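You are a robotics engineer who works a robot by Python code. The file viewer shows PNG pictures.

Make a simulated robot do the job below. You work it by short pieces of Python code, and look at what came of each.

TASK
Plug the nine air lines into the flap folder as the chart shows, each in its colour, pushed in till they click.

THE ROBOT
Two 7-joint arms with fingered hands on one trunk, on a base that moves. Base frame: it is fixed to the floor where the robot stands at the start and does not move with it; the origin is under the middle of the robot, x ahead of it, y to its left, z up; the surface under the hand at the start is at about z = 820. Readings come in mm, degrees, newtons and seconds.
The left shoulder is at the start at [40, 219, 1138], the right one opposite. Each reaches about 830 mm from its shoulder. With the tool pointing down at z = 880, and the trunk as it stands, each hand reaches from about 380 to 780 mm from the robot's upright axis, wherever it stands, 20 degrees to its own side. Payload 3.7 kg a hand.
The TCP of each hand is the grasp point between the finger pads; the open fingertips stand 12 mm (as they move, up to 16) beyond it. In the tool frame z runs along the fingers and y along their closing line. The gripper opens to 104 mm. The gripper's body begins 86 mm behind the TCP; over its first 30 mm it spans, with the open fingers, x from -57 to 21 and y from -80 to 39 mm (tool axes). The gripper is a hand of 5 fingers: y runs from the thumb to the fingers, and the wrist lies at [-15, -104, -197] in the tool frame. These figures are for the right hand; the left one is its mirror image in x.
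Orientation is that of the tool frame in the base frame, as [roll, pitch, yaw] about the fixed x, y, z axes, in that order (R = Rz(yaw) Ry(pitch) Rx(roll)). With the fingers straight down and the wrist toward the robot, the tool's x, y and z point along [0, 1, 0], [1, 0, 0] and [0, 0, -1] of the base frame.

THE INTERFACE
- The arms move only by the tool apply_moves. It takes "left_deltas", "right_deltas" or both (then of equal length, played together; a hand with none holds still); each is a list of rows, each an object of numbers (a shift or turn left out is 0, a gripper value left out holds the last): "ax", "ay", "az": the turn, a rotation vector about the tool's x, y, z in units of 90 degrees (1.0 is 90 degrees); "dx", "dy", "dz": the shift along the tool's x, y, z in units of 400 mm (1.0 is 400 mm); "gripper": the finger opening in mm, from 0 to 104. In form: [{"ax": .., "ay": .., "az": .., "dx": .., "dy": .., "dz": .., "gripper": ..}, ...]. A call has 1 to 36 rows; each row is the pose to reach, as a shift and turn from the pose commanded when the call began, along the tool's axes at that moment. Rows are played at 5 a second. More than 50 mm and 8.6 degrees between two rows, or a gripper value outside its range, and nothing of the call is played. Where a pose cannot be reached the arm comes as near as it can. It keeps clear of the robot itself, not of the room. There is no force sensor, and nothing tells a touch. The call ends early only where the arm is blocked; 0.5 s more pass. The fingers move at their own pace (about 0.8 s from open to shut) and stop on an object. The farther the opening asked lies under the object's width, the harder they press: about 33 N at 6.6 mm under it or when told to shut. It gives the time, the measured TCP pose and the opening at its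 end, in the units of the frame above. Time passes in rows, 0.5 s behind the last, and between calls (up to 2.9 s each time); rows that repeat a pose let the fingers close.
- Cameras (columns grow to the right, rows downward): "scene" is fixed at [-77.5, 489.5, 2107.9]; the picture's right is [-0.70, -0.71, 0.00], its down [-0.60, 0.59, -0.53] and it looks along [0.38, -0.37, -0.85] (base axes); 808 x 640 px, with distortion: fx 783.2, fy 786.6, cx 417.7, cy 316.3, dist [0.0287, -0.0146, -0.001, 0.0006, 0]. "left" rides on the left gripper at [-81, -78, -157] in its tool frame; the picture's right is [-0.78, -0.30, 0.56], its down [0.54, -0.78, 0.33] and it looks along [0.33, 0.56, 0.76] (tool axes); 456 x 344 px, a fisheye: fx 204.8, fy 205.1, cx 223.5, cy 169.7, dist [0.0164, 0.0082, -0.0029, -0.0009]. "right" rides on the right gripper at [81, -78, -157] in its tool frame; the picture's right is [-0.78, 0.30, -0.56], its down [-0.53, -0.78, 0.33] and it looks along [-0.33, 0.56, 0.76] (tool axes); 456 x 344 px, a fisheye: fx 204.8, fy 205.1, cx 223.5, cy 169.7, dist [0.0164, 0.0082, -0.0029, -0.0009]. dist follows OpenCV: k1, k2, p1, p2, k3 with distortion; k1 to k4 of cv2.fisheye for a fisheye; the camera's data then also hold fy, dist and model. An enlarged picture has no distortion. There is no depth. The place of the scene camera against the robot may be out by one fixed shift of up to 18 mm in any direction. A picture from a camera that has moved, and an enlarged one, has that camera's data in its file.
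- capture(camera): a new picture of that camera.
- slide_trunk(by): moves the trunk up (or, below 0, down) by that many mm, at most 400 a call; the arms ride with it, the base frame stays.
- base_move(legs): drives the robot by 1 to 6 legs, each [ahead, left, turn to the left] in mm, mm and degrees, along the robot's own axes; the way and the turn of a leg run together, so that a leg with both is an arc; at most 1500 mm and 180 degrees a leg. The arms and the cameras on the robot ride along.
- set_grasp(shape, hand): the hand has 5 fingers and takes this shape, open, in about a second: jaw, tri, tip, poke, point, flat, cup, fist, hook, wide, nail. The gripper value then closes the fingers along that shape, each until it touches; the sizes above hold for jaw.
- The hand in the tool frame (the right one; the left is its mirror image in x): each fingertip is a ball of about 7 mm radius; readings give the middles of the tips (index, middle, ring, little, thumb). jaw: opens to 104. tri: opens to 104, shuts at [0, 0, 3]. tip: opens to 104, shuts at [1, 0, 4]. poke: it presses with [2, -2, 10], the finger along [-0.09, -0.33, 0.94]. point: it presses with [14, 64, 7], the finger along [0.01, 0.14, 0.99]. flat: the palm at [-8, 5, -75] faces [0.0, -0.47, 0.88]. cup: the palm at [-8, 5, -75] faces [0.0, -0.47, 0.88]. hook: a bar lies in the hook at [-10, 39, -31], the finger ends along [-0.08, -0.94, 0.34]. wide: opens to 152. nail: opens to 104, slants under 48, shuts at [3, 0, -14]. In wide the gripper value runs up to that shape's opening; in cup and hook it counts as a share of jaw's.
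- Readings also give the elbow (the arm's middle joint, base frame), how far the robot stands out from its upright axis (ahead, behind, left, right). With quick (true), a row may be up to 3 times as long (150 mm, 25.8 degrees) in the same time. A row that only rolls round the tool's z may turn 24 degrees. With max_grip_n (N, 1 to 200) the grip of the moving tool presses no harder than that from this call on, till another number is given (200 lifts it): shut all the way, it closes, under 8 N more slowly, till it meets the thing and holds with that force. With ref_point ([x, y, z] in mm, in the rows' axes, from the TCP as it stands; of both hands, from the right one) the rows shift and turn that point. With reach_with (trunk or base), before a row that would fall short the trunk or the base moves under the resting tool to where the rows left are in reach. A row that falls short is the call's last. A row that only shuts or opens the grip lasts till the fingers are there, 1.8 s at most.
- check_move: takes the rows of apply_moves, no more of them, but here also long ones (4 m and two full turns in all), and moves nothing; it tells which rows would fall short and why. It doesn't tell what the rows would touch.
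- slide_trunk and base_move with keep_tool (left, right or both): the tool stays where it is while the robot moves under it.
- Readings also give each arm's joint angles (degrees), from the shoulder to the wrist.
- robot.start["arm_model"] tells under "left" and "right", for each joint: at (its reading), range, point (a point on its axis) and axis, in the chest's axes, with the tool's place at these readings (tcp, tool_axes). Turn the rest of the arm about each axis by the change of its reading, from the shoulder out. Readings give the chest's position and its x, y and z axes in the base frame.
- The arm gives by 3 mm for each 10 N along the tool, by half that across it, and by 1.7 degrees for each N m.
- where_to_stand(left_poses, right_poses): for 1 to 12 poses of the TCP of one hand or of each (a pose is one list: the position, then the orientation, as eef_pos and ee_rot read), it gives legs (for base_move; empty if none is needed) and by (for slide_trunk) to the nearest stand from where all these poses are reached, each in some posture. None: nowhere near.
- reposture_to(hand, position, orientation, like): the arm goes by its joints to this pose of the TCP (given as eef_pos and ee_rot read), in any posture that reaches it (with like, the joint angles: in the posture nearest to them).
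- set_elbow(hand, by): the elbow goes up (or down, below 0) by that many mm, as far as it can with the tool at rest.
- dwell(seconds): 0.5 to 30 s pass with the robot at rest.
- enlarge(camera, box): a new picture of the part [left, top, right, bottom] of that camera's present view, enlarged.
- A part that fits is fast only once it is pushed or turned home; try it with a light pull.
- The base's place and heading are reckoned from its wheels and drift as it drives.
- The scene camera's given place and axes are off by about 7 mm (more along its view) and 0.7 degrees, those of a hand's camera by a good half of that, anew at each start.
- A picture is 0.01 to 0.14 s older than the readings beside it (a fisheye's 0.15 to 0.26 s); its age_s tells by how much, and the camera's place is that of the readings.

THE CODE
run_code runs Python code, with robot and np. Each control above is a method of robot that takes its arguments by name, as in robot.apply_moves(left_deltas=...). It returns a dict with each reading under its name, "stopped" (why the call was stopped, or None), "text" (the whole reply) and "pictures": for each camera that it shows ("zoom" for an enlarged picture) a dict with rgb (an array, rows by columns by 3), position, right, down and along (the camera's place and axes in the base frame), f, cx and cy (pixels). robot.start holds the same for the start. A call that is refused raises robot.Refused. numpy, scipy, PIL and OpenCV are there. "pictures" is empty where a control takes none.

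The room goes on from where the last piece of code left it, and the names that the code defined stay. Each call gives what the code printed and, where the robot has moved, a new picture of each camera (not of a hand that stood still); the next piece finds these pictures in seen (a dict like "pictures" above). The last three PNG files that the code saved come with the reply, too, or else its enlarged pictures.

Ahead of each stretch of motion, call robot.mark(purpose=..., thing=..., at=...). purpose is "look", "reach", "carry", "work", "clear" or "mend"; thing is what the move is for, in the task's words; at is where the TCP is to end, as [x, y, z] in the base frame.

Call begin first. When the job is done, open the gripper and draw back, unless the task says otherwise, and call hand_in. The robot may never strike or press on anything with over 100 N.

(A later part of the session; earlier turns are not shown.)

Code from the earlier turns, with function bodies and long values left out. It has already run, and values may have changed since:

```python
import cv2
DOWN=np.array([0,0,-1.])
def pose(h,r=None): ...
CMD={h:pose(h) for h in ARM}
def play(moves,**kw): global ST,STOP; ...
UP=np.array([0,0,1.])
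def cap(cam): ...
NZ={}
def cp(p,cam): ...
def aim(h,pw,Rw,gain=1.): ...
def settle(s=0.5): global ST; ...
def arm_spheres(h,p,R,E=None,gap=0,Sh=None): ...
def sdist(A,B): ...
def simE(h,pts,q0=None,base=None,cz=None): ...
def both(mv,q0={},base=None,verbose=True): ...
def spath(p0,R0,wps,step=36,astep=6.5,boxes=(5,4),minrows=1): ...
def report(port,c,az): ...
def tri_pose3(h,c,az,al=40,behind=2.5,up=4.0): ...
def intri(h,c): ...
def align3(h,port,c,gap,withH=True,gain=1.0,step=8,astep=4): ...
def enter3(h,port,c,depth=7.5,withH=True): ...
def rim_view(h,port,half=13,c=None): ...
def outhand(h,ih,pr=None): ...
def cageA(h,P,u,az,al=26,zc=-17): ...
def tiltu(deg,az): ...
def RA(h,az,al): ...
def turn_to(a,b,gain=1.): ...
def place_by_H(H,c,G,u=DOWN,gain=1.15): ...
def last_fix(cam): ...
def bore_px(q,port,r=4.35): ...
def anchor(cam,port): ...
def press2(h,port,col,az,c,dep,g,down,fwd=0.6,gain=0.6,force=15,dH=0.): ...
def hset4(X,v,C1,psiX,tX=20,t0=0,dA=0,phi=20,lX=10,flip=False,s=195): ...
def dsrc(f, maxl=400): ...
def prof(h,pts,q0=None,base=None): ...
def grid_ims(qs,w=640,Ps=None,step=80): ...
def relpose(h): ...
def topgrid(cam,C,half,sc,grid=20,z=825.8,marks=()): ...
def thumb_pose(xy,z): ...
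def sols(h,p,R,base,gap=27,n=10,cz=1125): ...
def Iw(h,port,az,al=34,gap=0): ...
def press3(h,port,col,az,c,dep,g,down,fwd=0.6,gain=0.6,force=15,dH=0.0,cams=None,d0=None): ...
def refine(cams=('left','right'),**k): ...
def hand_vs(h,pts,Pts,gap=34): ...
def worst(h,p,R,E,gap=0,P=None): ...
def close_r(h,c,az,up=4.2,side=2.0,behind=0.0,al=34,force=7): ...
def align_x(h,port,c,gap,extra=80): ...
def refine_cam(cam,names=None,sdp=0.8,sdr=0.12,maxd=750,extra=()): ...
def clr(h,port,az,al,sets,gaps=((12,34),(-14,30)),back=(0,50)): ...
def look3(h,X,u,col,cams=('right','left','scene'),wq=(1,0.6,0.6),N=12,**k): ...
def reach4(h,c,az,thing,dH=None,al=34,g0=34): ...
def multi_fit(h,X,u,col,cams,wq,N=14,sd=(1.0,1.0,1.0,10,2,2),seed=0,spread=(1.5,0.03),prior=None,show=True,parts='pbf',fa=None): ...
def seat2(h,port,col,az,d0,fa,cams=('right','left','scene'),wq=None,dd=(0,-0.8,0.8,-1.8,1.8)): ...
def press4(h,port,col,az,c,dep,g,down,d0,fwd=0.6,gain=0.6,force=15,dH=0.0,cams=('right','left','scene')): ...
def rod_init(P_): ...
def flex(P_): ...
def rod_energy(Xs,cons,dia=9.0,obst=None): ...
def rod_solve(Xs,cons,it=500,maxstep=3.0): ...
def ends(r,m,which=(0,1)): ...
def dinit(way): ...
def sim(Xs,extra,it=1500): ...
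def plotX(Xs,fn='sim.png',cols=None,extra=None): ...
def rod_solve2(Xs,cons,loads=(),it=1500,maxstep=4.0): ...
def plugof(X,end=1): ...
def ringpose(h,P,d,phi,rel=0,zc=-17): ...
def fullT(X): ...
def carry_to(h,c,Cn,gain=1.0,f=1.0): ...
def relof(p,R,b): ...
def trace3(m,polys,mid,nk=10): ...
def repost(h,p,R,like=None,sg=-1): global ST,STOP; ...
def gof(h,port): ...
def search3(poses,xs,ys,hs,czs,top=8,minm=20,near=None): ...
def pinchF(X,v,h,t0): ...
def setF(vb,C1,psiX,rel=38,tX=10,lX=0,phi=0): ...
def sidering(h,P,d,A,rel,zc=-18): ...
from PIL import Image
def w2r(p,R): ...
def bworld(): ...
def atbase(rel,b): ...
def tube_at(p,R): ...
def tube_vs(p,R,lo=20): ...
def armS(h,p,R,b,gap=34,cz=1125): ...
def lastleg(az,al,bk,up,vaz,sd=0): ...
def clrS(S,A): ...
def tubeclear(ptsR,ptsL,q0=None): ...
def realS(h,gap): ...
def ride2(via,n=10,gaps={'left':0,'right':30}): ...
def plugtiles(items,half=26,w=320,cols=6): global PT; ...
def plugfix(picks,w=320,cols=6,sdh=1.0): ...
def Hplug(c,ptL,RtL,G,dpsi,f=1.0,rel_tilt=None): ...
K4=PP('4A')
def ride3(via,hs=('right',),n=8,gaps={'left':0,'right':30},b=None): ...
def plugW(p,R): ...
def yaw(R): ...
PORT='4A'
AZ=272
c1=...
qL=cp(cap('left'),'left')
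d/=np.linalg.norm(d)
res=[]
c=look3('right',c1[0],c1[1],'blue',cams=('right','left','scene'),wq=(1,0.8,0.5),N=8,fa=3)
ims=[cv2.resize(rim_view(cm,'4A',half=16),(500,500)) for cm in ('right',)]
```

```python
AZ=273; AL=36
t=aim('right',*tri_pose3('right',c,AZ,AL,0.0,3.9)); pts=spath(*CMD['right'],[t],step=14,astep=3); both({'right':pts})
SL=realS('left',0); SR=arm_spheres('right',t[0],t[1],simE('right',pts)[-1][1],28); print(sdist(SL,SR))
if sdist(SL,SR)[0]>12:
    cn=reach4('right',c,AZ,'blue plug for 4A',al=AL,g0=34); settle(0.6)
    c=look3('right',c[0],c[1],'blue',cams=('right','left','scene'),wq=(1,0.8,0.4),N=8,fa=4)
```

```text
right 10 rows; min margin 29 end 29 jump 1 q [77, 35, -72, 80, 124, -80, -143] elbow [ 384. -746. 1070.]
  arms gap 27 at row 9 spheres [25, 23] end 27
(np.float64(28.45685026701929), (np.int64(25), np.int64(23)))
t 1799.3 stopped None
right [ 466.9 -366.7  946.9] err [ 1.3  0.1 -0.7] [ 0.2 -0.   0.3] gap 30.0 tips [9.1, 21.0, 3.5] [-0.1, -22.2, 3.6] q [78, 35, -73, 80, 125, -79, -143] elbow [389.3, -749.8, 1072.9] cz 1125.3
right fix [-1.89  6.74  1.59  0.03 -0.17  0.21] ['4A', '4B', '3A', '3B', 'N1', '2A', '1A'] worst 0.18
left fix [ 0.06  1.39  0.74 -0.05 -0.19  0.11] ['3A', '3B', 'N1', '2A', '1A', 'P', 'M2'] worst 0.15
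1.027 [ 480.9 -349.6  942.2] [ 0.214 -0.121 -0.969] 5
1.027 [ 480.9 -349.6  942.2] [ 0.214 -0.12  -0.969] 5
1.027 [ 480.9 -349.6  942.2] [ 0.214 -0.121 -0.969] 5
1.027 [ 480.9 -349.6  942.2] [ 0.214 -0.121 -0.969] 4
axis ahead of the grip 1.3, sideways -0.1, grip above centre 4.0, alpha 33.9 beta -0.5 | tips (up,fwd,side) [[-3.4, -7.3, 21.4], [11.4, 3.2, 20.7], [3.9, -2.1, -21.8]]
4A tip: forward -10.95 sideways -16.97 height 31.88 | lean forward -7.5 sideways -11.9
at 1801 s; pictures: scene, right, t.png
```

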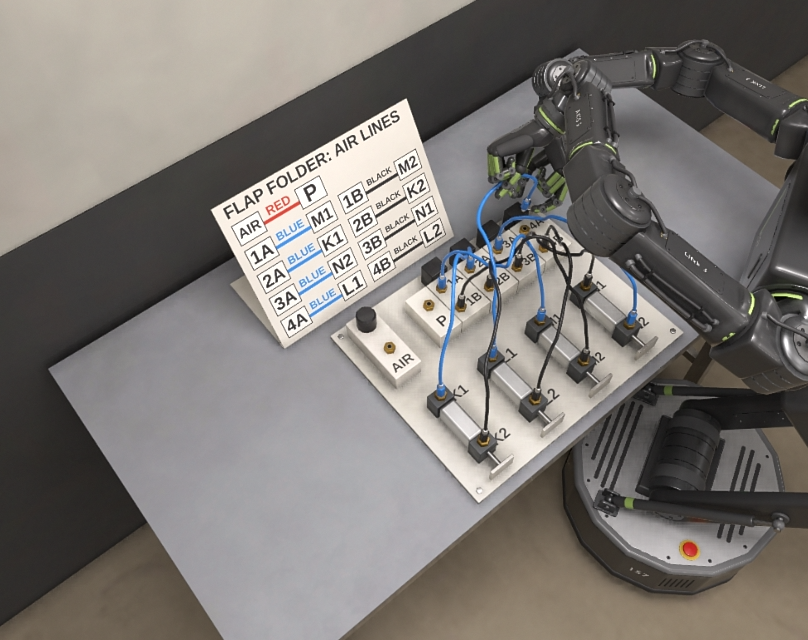

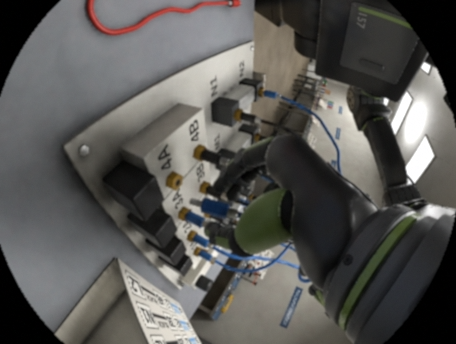

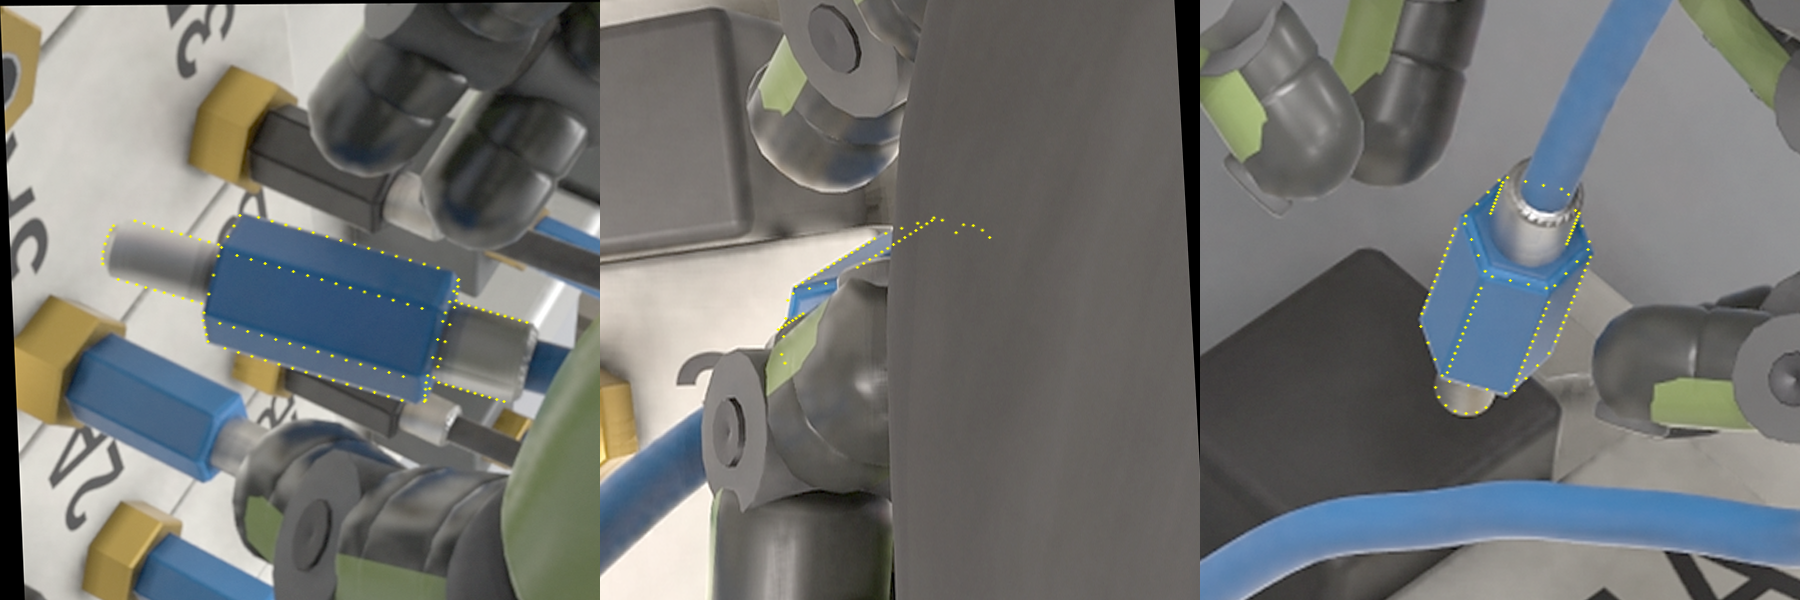

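```python
close_r('right',c,AZ,up=4.4,side=1.2,behind=-0.3,al=35,force=8); settle(0.5)
c=look3('right',c[0],c[1],'blue',cams=('right','scene'),wq=(1,0.6),N=12,fa=4)
dsrc(align3)
```

```text
last shift [-1.2  1.6 -0.1]
t 1802.8 stopped None
right [ 466.7 -366.2  948.1] err [ 2.3 -1.   0.6] [ 0.2 -0.   0.3] gap 8.4 tips [7.9, 4.4, 2.8] [-0.1, -14.5, 2.8] q [78, 34, -73, 80, 125, -79, -143] elbow [387.1, -747.2, 1071.8] cz 1125.3
right fix [-1.26  6.27  0.21 -0.03 -0.03  0.18] ['4A', '4B', '3A', '3B', 'N1', '2A', '1A'] worst 0.2
1.002 [ 483.8 -345.5  943.4] [ 0.223 -0.023 -0.975] 10
1.002 [ 483.8 -345.5  943.4] [ 0.222 -0.023 -0.975] 10
1.002 [ 483.8 -345.5  943.4] [ 0.222 -0.023 -0.975] 10
1.002 [ 483.8 -345.5  943.4] [ 0.222 -0.023 -0.975] 10
axis ahead of the grip 2.7, sideways -3.3, grip above centre 4.4, alpha 39.6 beta -1.1 | tips (up,fwd,side) [[-2.1, -8.5, 9.2], [10.3, 2.3, 12.0], [4.7, -4.0, -10.9]]
4A tip: forward -4.33 sideways -20.50 height 33.00 | lean forward -2.0 sideways -12.7
align3 (h, port, c, gap, withH=True, gain=1.0, step=8, astep=4)
  true_pose h ()/1 unpack_sequenc ->('pt', 'Rt'); portpos port BOARD ()/2 ->K; epT EPOCH ()/1 unpack_sequenc ->('Re', '_');
  np .cross c 1 [] DOWN ()/2 ->rv; Rot .from_rotvec rv np .linalg .norm rv ()/1 / np .arcsin np .linalg .norm rv ()/1 ()/1 * gain * ()/1 .as_matrix ()/0 ->Q;
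  K UP 27 gap + * + ->Cn; aim ('h', 'Cn') ('Q', 'pt') c 0 [] - @ + ('Q', 'Rt') @ ()/3 ->t; path l0 CMD h [] list_extend t l1 list_append ()/6 ('step', 'astep') 2 ('step', 'astep', 'minrows') c3 ()/1 ->pts; h pts None t2 m1 ->mv;
  withH to_bool pop_jump_if_fa
  OTHER h [] ->H; Cn 23 UP * + c 0 [] 23 c 1 [] * - - ->d; stretch CMD H [] 0 [] Re .T d @ + CMD H [] 1 [] t2 l1 len pts ()/1 CMD H [] ()/3 None t2 mv H store_subscr
  mv Cn DOWN t2 t2 RET
at 1804 s; pictures: scene, right, t.png
```

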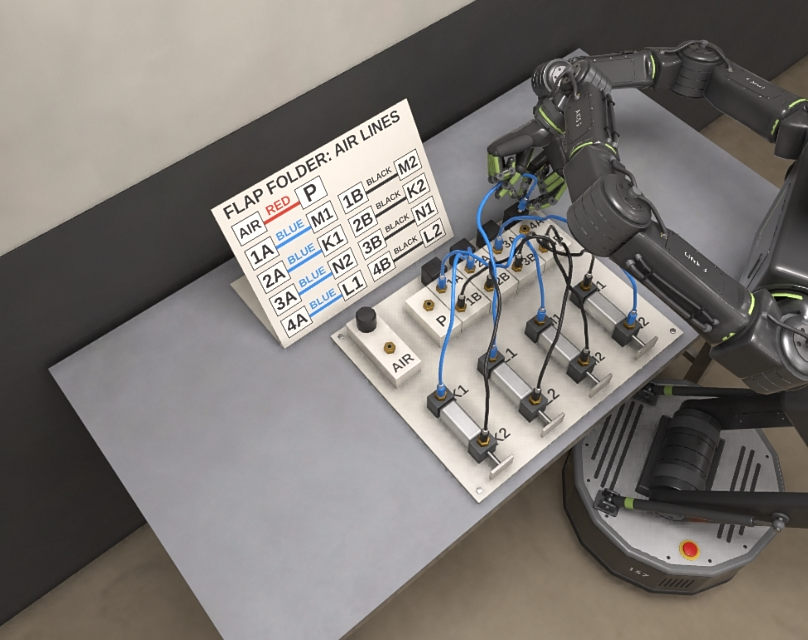

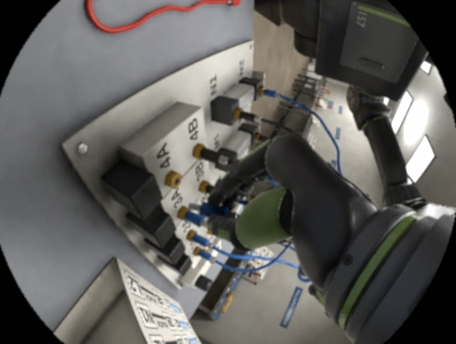

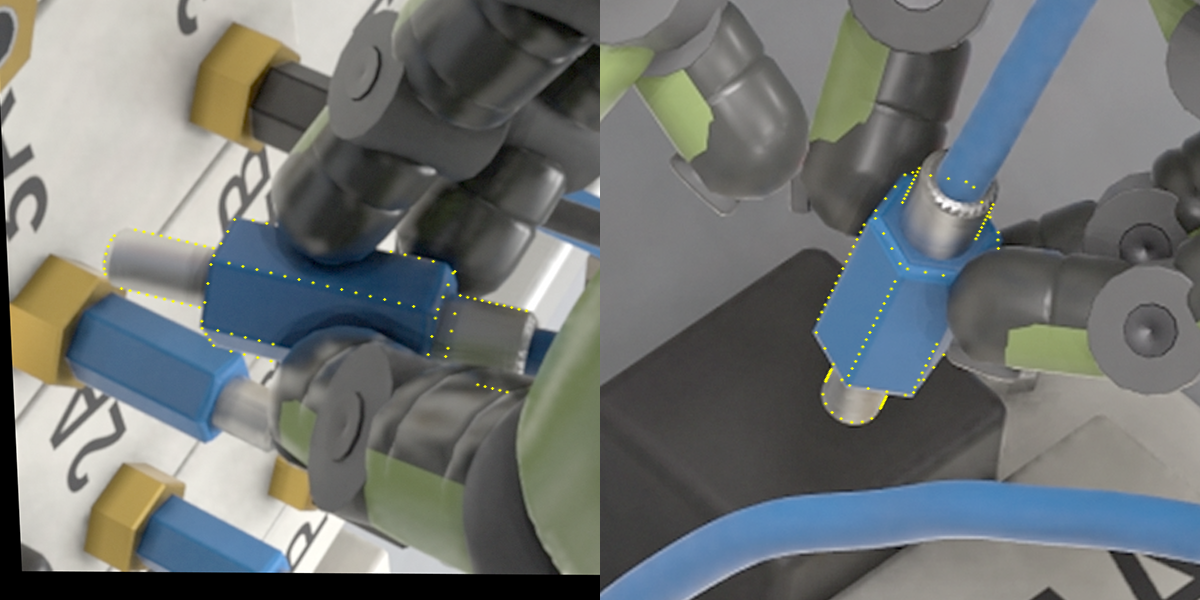

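```python
mv,_=align3('right','4A',c,4.0); both({h:mv[h][0] for h in mv})
cn=align_x('right','4A',c,4.0,extra=90); settle(0.4)
c=look3('right',cn[0],cn[1],'blue',cams=('right','scene'),wq=(1,0.6),N=12,fa=10); print(pose('right')[0]-CMD['right'][0])
```

```text
right 6 rows; min margin 27 end 27 jump 2 q [72, 32, -73, 72, 133, -83, -145] elbow [ 382. -733. 1048.]
left 6 rows; min margin 12 end 21 jump 3 q [123, -2, -120, 80, 90, -94, 70] elbow [ 208. -199. 1288.]
  arms gap 29 at row 0 spheres [25, 23] end 57
t 1805.5 stopped None
right [ 451.7 -361.4  920.3] err [0.5 1.1 0.3] [0.1 0.1 0. ] gap 6.6 tips [8.3, 5.5, 3.9] [-0.1, -14.5, 2.8] q [73, 32, -73, 73, 133, -82, -145] elbow [383.4, -733.1, 1046.1] cz 1125.3
left [ 459.9 -266.6 1025.6] err [-1.2 -0.9 -1.2] [ 0.  -0.4  0.1] gap 0.0 tips [-6.1, -14.0, -4.0] [6.6, 10.8, -3.4] q [114, 0, -109, 75, 78, -102, 67] elbow [226.3, -188.2, 1247.0] cz 1125.3
Traceback (most recent call last):
  File "code700", line 2, in <module>
    cn=align_x('right','4A',c,4.0,extra=90); settle(0.4)
                                             ~~~~~~^^^^^
  File "code55", line 13, in settle
    ST=robot.dwell(seconds=s)
Refused: 0.4 is not a number from 0.5 to 30
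at 1806 s; pictures: scene, right, left
```

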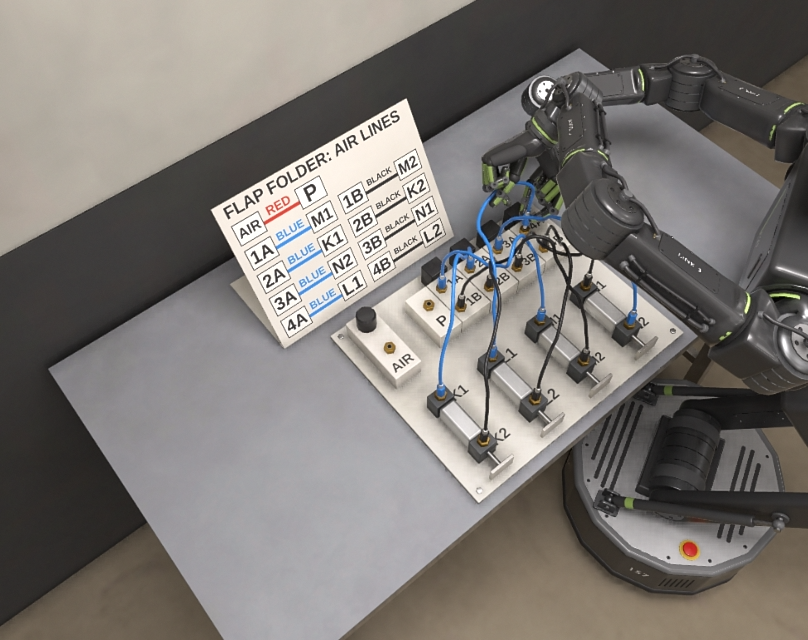

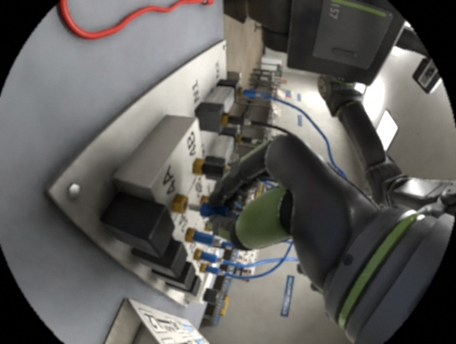

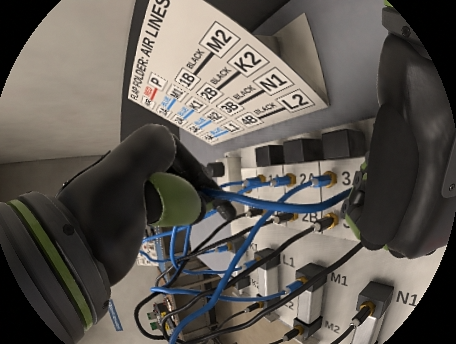

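```python
c=look3('right',K4+UP*31,DOWN,'blue',cams=('right','scene'),wq=(1,0.6),N=12,fa=10); print(pose('right')[0]-CMD['right'][0])
Image.fromarray(cv2.resize(rim_view('right','4A'),(500,500))).save('r.png')
```

```text
right fix [-2.1   7.2   1.98 -0.01 -0.07  0.12] ['4A', '4B', '3A', 'N1', '2A', '2B', '1A'] worst 0.23
0.959 [ 468.1 -341.5  915.3] [ 0.008  0.008 -1.   ] 10
0.958 [ 468.1 -341.5  915.3] [ 0.008  0.008 -1.   ] 10
0.958 [ 468.1 -341.5  915.3] [ 0.008  0.008 -1.   ] 10
0.958 [ 468.1 -341.5  915.3] [ 0.008  0.008 -1.   ] 10
axis ahead of the grip 2.9, sideways -3.4, grip above centre 4.1, alpha 40.0 beta -1.8 | tips (up,fwd,side) [[-2.3, -8.7, 9.4], [11.2, 2.5, 12.3], [4.2, -3.4, -11.3]]
4A tip: forward 1.65 sideways 0.74 height 4.15 | lean forward 0.5 sideways -0.5
[0.79531713 0.61915089 0.04168746]
at 1806 s; pictures: t.png, r.png
```

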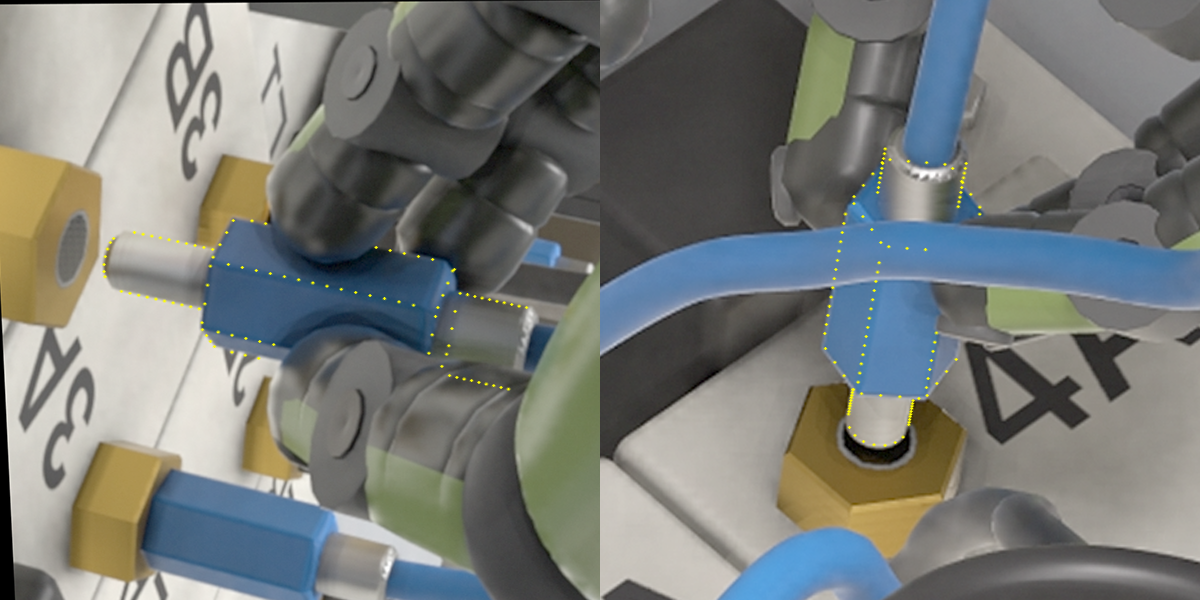

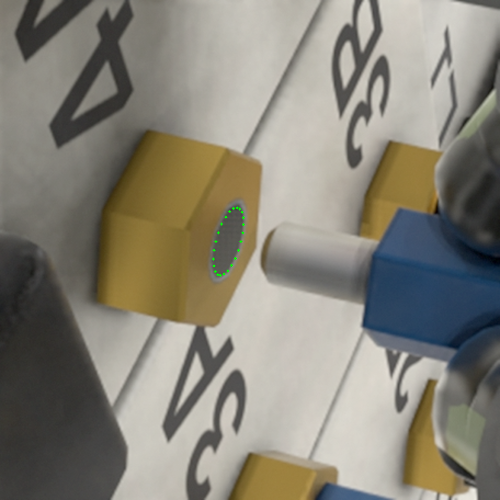

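```python
BE=pose('right')[0]-CMD['right'][0]
enter3('right','4A',c,depth=8.0); settle(0.5)
c,dep,g=seat2('right','4A','blue',AZ,5.5,10,cams=('right','scene'),dd=(0,-1,1,-2,2,-3,-5))
```

```text
t 1807.4 stopped None
right [ 453.4 -362.9  909.3] err [1.1 1.  1.5] [0.4 0.  0.2] gap 6.7 tips [8.3, 5.5, 3.9] [-2.1, -13.9, 2.0] q [72, 32, -73, 72, 133, -83, -146] elbow [379.1, -735.1, 1043.1] cz 1125.3
left [ 461.2 -267.9 1013.5] err [-1.  -0.8 -1.2] [ 0.  -0.4  0.1] gap 0.0 tips [-6.1, -14.0, -4.0] [6.6, 10.8, -3.4] q [113, -1, -109, 75, 77, -102, 67] elbow [230.2, -191.0, 1240.9] cz 1125.3
right fix [-3.1   6.37  2.51  0.06 -0.13  0.17] ['4A', '4B', '3A', 'N1', '2A', '1A', 'N2'] worst 0.2
4A depth 5.4 lean fwd 0.4 side 0.6 flat 12 score 0.92 | grip fwd -3.1 side 2.7 up 24.2 alt [(0.92, np.float64(5.4)), (0.91, np.float64(5.4)), (0.91, np.float64(5.4)), (0.91, np.float64(5.4)), (0.91, np.float64(5.4))]
lag [0.6 0.7 0.9]
axis ahead of the grip 2.9, sideways -3.0, grip above centre 2.6, alpha 39.9 beta -0.6 | tips (up,fwd,side) [[-2.7, -9.5, 7.6], [9.5, 2.4, 12.0], [5.1, -3.6, -10.7]]
at 1808 s; pictures: scene, right, left, t.png
```

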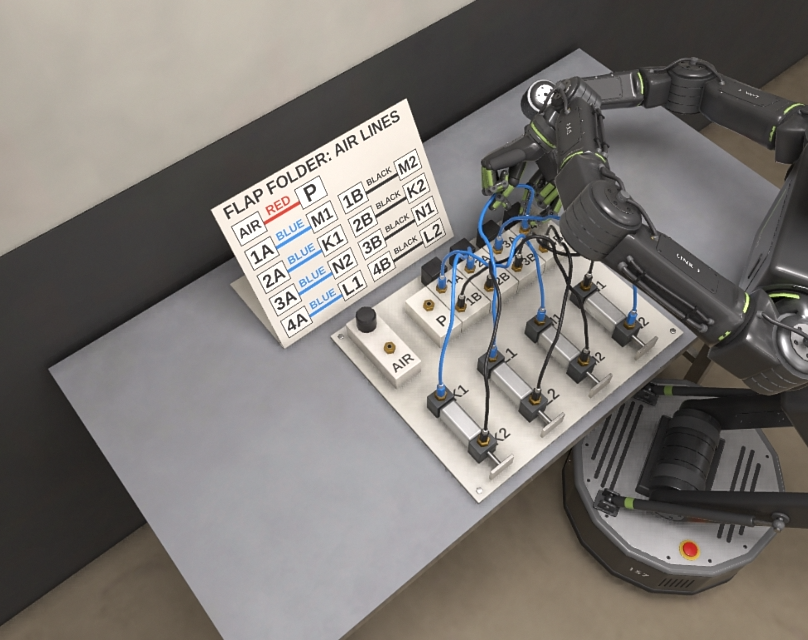

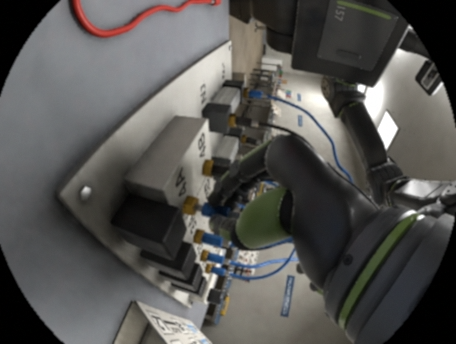

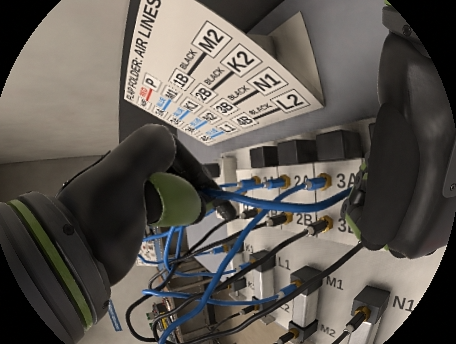

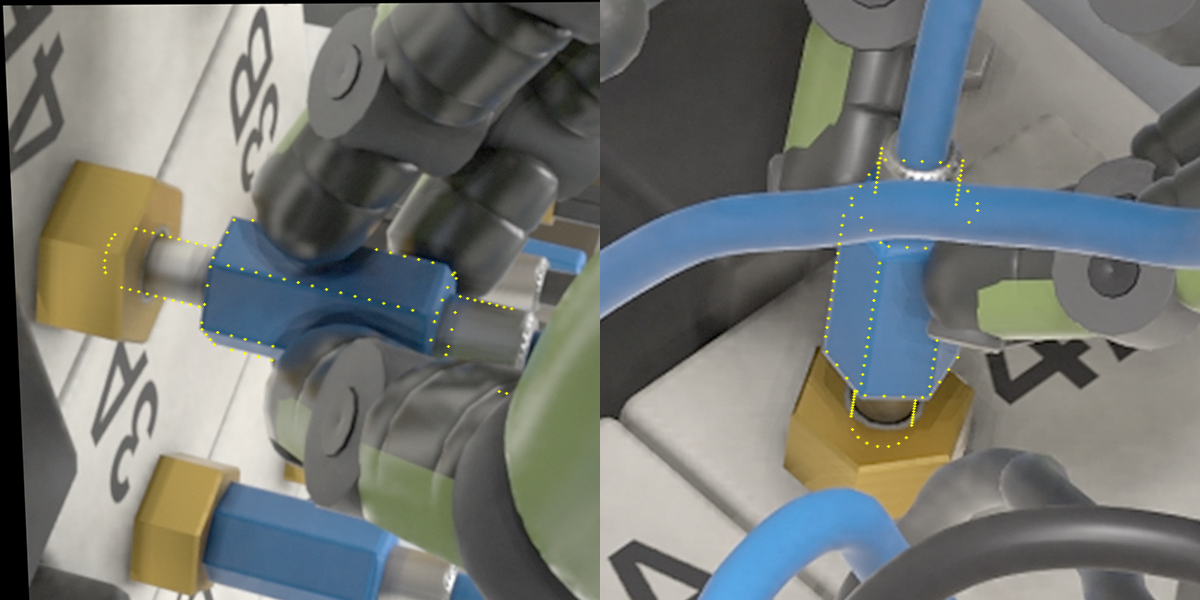

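```python
c,dep,g=press4('right','4A','blue',AZ,c,dep,g,down=8.5,d0=9.5,fwd=1.4,force=18,dH=0,cams=('right','scene'))
```

```text
nudge [-0.2  0.1  0. ] down 8.5
t 1808.8 stopped None
right [ 452.6 -364.1  905.2] err [ 0.6 -1.7  5.9] [ 0.3  0.  -0. ] gap 4.4 tips [8.5, 3.0, 3.1] [-3.2, -13.2, 3.2] q [71, 31, -73, 71, 132, -82, -147] elbow [381.7, -731.3, 1041.2] cz 1125.0
right fix [-3.54  7.12  1.42 -0.08 -0.09  0.22] ['4A', '4B', '3A', 'N1', '2A', '1A', 'N2'] worst 0.25
4A depth 8.6 lean fwd -1.0 side 0.3 flat 14 score 1.09 | grip fwd -2.6 side 3.0 up 19.2 alt [(1.08, np.float64(8.6)), (1.08, np.float64(8.6)), (1.08, np.float64(8.6)), (1.08, np.float64(8.6)), (1.08, np.float64(8.6))]
lag [-0.  -2.3  5.9]
axis ahead of the grip 3.2, sideways -3.0, grip above centre 0.7, alpha 38.3 beta -0.8 | tips (up,fwd,side) [[-5.6, -9.6, 6.4], [10.0, 4.3, 12.4], [3.3, -2.3, -10.0]]
at 1809 s; pictures: scene, right, t.png
```

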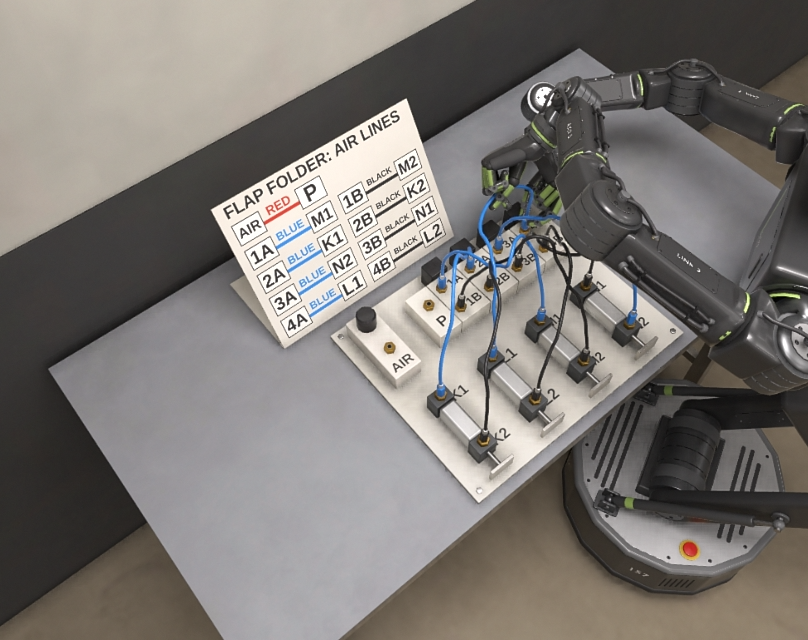

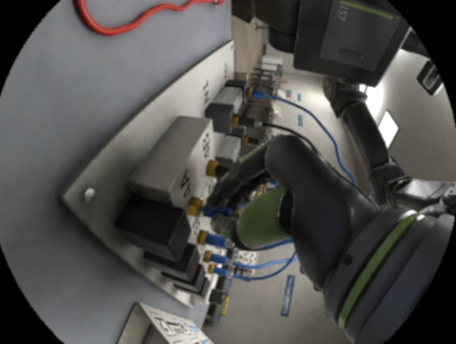

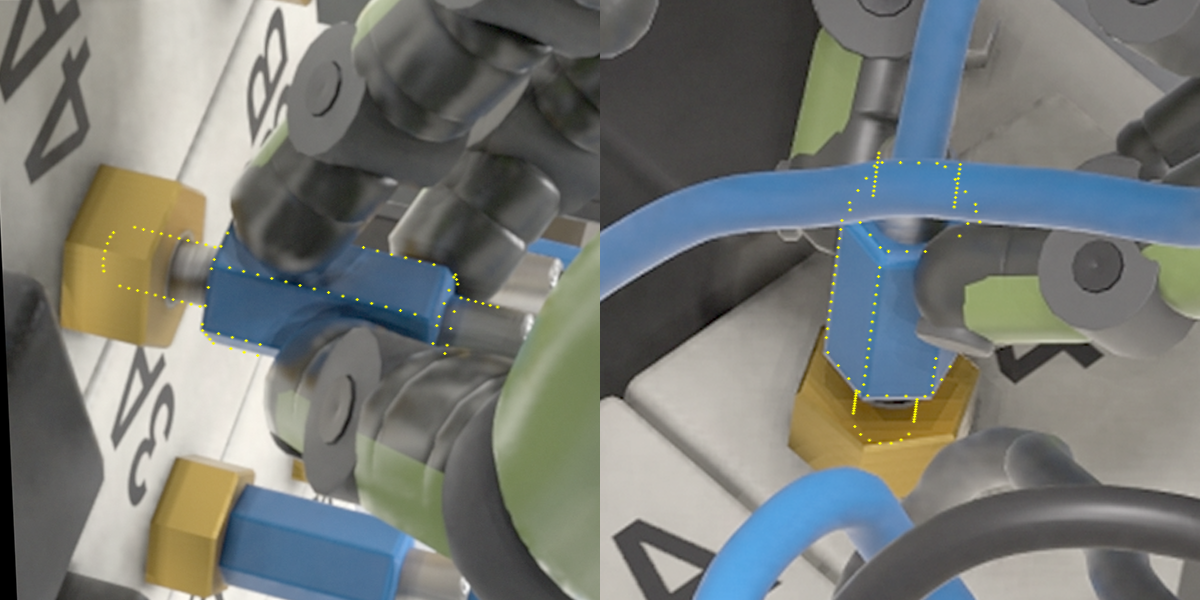

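```python
pn=pose('right')[0]-BE; Rc=CMD['right'][1]
robot.mark(purpose='mend',thing='blue plug in 4A',at=pn.tolist())
play({'right':([(0.5*(CMD['right'][0]+pn),Rc),(pn,Rc),(pn,Rc),(pn+UP*1.5,Rc)],[0,0,24,26])}); settle(0.5)
c,dep,g=seat2('right','4A','blue',AZ,8.5,12,cams=('right','scene'),dd=(0,-1,1,-2))
```

```text
t 1811.3 stopped None
right [ 453.4 -364.4  908.6] err [1.4 0.2 1.9] [0.2 0.  0.1] gap 25.9 tips [8.1, 20.0, 4.4] [-0.2, -20.9, 3.1] q [71, 32, -73, 72, 132, -83, -146] elbow [381.2, -734.3, 1041.7] cz 1123.7
right fix [-2.61  6.77  0.04  0.02 -0.02  0.19] ['4A', '4B', '3A', 'N1', '2A', '1A', 'N2'] worst 0.24
4A depth 8.8 lean fwd 1.1 side -0.6 flat 16 score 1.07 | grip fwd -3.9 side 3.4 up 22.4 alt [(1.07, np.float64(8.8)), (1.07, np.float64(8.8)), (1.07, np.float64(8.8)), (1.07, np.float64(8.8)), (1.07, np.float64(8.8))]
lag [ 0.7 -0.4  1.9]
axis ahead of the grip 3.4, sideways -3.1, grip above centre 4.3, alpha 40.7 beta -1.8 | tips (up,fwd,side) [[-1.7, -8.9, 23.6], [10.5, 1.4, 23.2], [4.1, -4.4, -17.5]]
at 1812 s; pictures: scene, right, t.png
```

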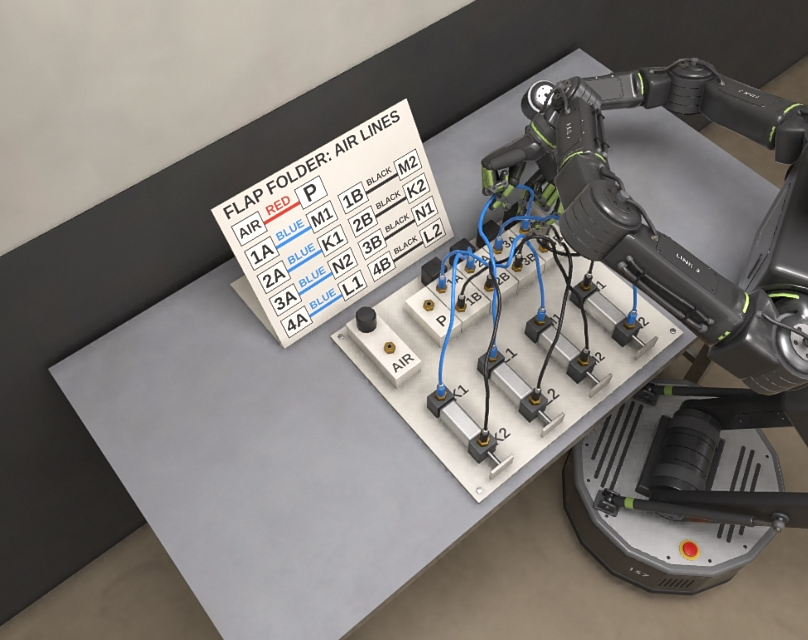

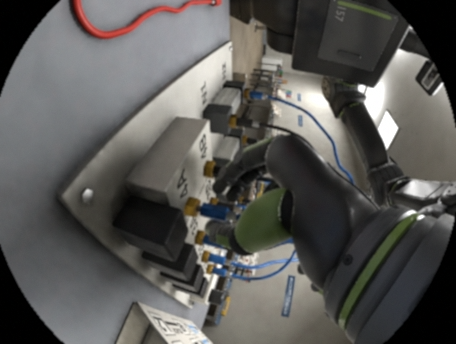

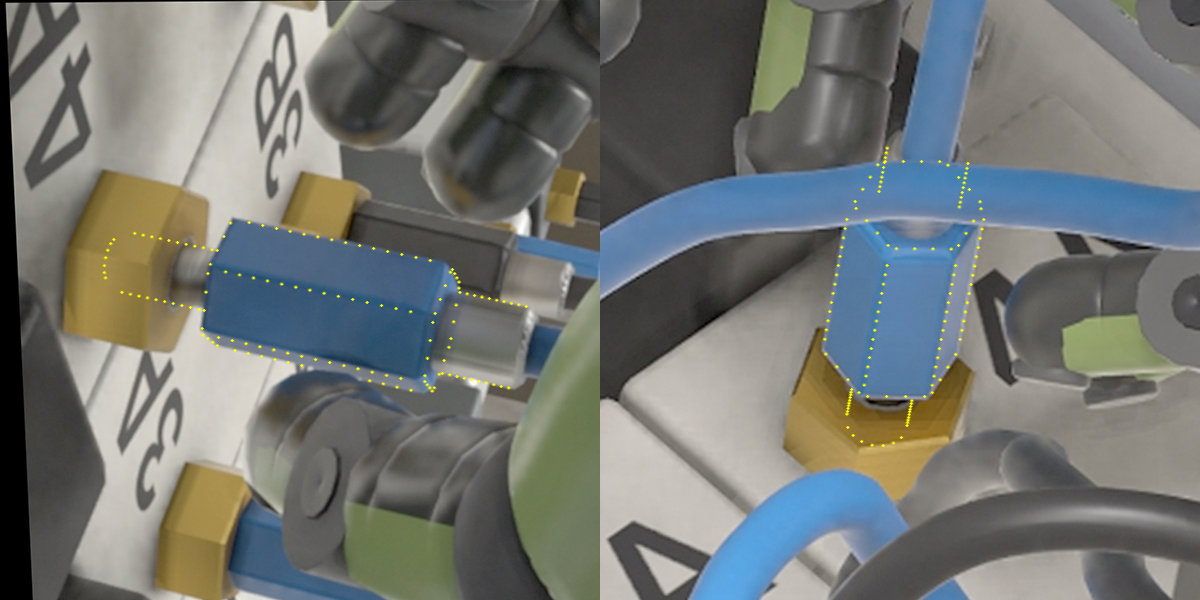

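```python
AZ=281
close_r('right',c,AZ,up=5.0,side=0.6,behind=-0.6,al=39,force=10); settle(0.5)
BE=pose('right')[0]-CMD['right'][0]; print(BE)
c,dep,g=seat2('right','4A','blue',AZ,8.8,14,cams=('right','scene'),dd=(0,-1,1))
```

```text
last shift [2.3 4.1 0.8]
t 1813.2 stopped None
right [ 455.5 -360.3  909.1] err [1.2 0.3 1.6] [ 0.1  0.1 -0.1] gap 7.7 tips [9.1, 8.6, 4.1] [-0.5, -14.0, 3.1] q [72, 31, -72, 71, 132, -83, -146] elbow [383.1, -730.2, 1040.9] cz 1123.7
[1.25811178 0.46597865 1.40231985]
right fix [-1.67  6.32  1.85 -0.05 -0.09  0.13] ['4A', '4B', '3A', 'N1', '2A', '1A', 'N2'] worst 0.23
4A depth 8.7 lean fwd 0.4 side 0.9 flat 17 score 1.05 | grip fwd 0.0 side 0.9 up 22.9 alt [(1.05, np.float64(8.7)), (1.05, np.float64(8.7)), (1.05, np.float64(8.7)), (1.05, np.float64(8.7)), (1.05, np.float64(8.7))]
lag [0. 0. 0.]
axis ahead of the grip -0.1, sideways -1.4, grip above centre 4.6, alpha 39.9 beta -0.3 | tips (up,fwd,side) [[-1.0, -6.9, 11.0], [11.0, 5.8, 11.4], [5.0, -1.3, -11.4]]
at 1814 s; pictures: scene, right, t.png
```

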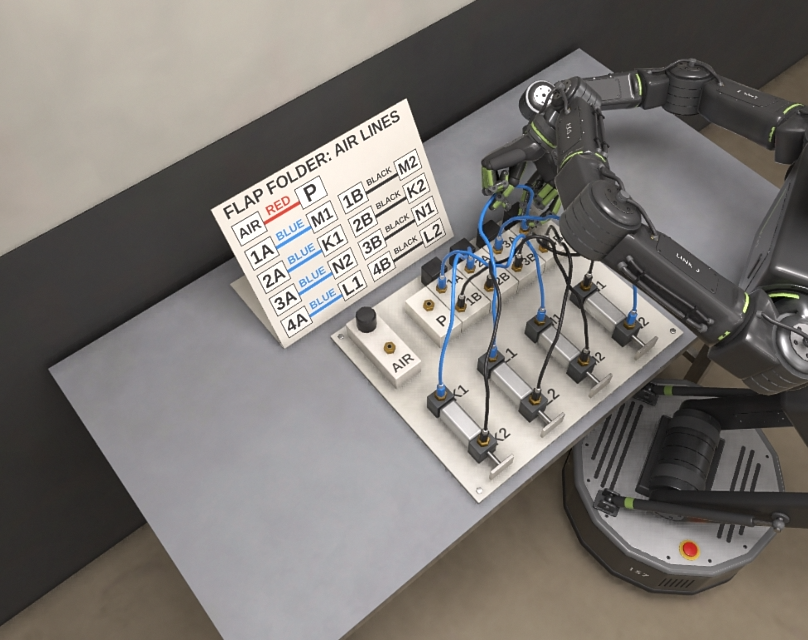

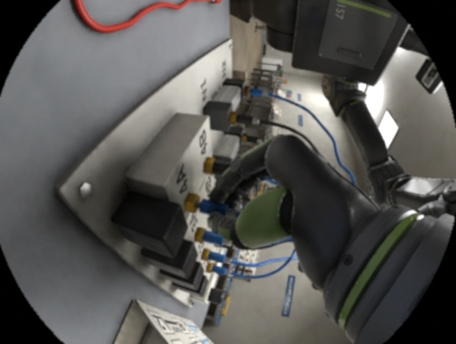

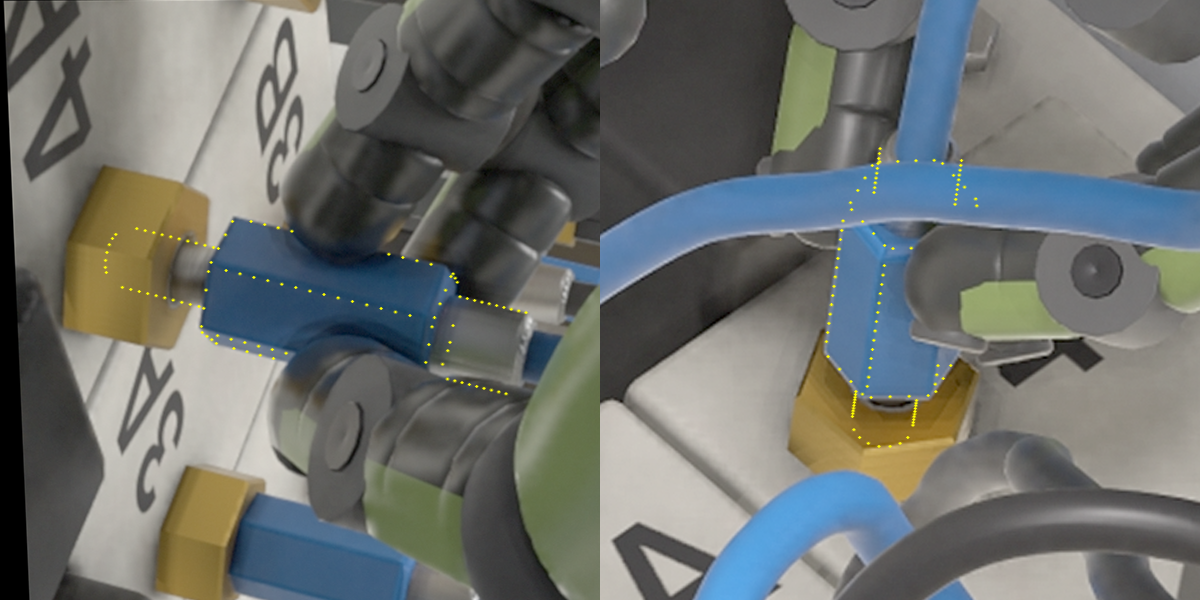

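```python
c,dep,g=press4('right','4A','blue',AZ,c,dep,g,down=10,d0=11.5,fwd=2.0,force=22,dH=0,cams=('right','scene'))
```

```text
nudge [-0.3  0.1  0. ] down 10
t 1815.6 stopped None
right [ 453.4 -358.3  905.6] err [-0.3  0.2  8.1] [0.7 0.  0.2] gap 5.6 tips [8.9, 5.9, 3.5] [-0.7, -13.2, 3.5] q [71, 31, -72, 70, 132, -83, -147] elbow [381.6, -729.2, 1038.7] cz 1125.6
right fix [-1.75  6.22  1.97  0.03  0.01  0.16] ['4A', '4B', '3A', 'N1', '2A', '1A', 'M2'] worst 0.23
4A depth 12.8 lean fwd -1.1 side -0.3 flat 22 score 1.09 | grip fwd 1.1 side 2.1 up 17.7 alt [(1.09, np.float64(12.8)), (1.09, np.float64(12.8)), (1.09, np.float64(12.8)), (1.09, np.float64(12.8)), (1.09, np.float64(12.8))]
lag [-1.1 -1.3  3.6]
axis ahead of the grip -0.4, sideways -1.8, grip above centre 3.6, alpha 38.2 beta -1.7 | tips (up,fwd,side) [[-3.2, -6.0, 8.2], [9.4, 2.5, 11.8], [4.2, -0.2, -10.5]]
at 1816 s; pictures: scene, right, t.png
```

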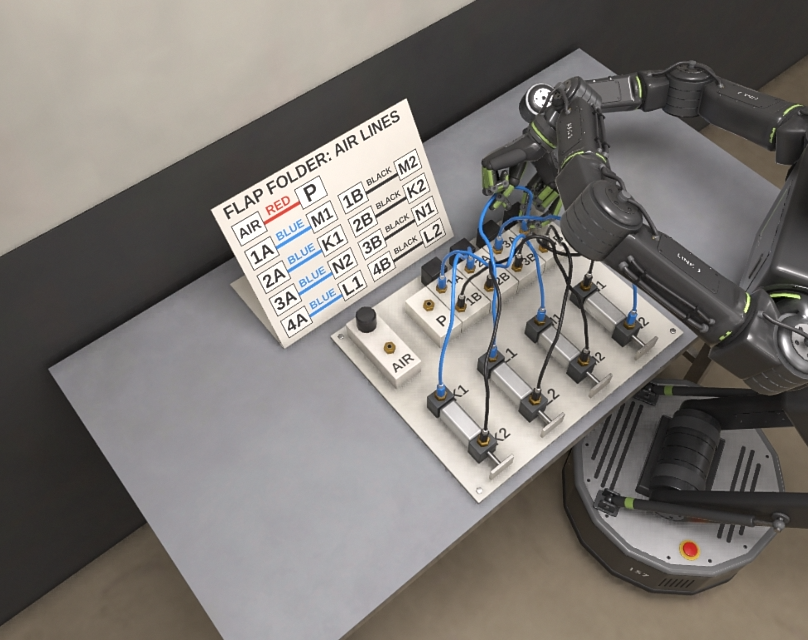

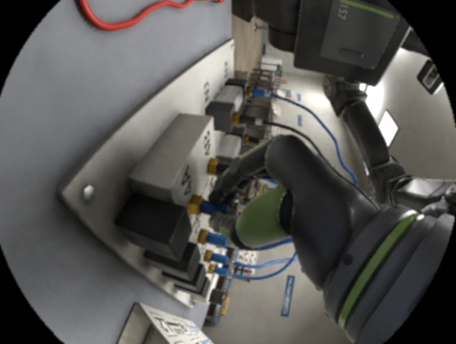

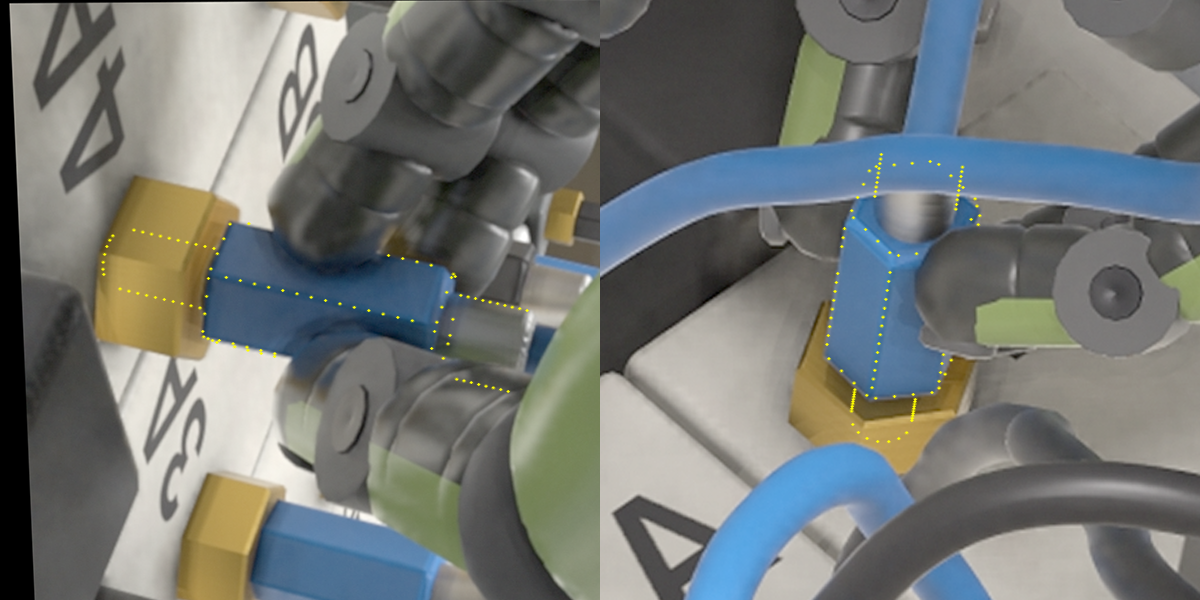

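```python
c,dep,g=press4('right','4A','blue',AZ,c,dep,g,down=5.5,d0=14.2,fwd=0.6,force=23,dH=0,cams=('right','scene'))
```

```text
nudge [ 0.1 -0.3  0. ] down 5.5
t 1817.1 stopped None
right [ 454.8 -359.6  901.1] err [ 1.1 -1.4  9.1] [ 0.6 -0.2 -0.1] gap 6.2 tips [7.9, 6.9, 3.5] [0.4, -11.7, 1.8] q [70, 30, -72, 70, 132, -83, -148] elbow [379.2, -728.2, 1038.5] cz 1124.4
right fix [-2.6   8.03  1.72  0.05 -0.05  0.17] ['4A', '4B', '3A', 'N1', '2A', '1A', 'M2'] worst 0.2
4A depth 14.1 lean fwd -1.3 side -0.1 flat 15 score 1.06 | grip fwd 0.3 side 1.2 up 15.7 alt [(1.06, np.float64(14.1)), (1.06, np.float64(14.1)), (1.06, np.float64(14.1)), (1.06, np.float64(14.1)), (1.06, np.float64(14.1))]
lag [-0.1 -1.9  7.6]
axis ahead of the grip 0.1, sideways -1.1, grip above centre 2.8, alpha 37.8 beta -1.3 | tips (up,fwd,side) [[-3.3, -5.8, 8.5], [8.8, 2.6, 11.9], [3.3, -2.5, -10.3]]
at 1818 s; pictures: scene, t.png
```

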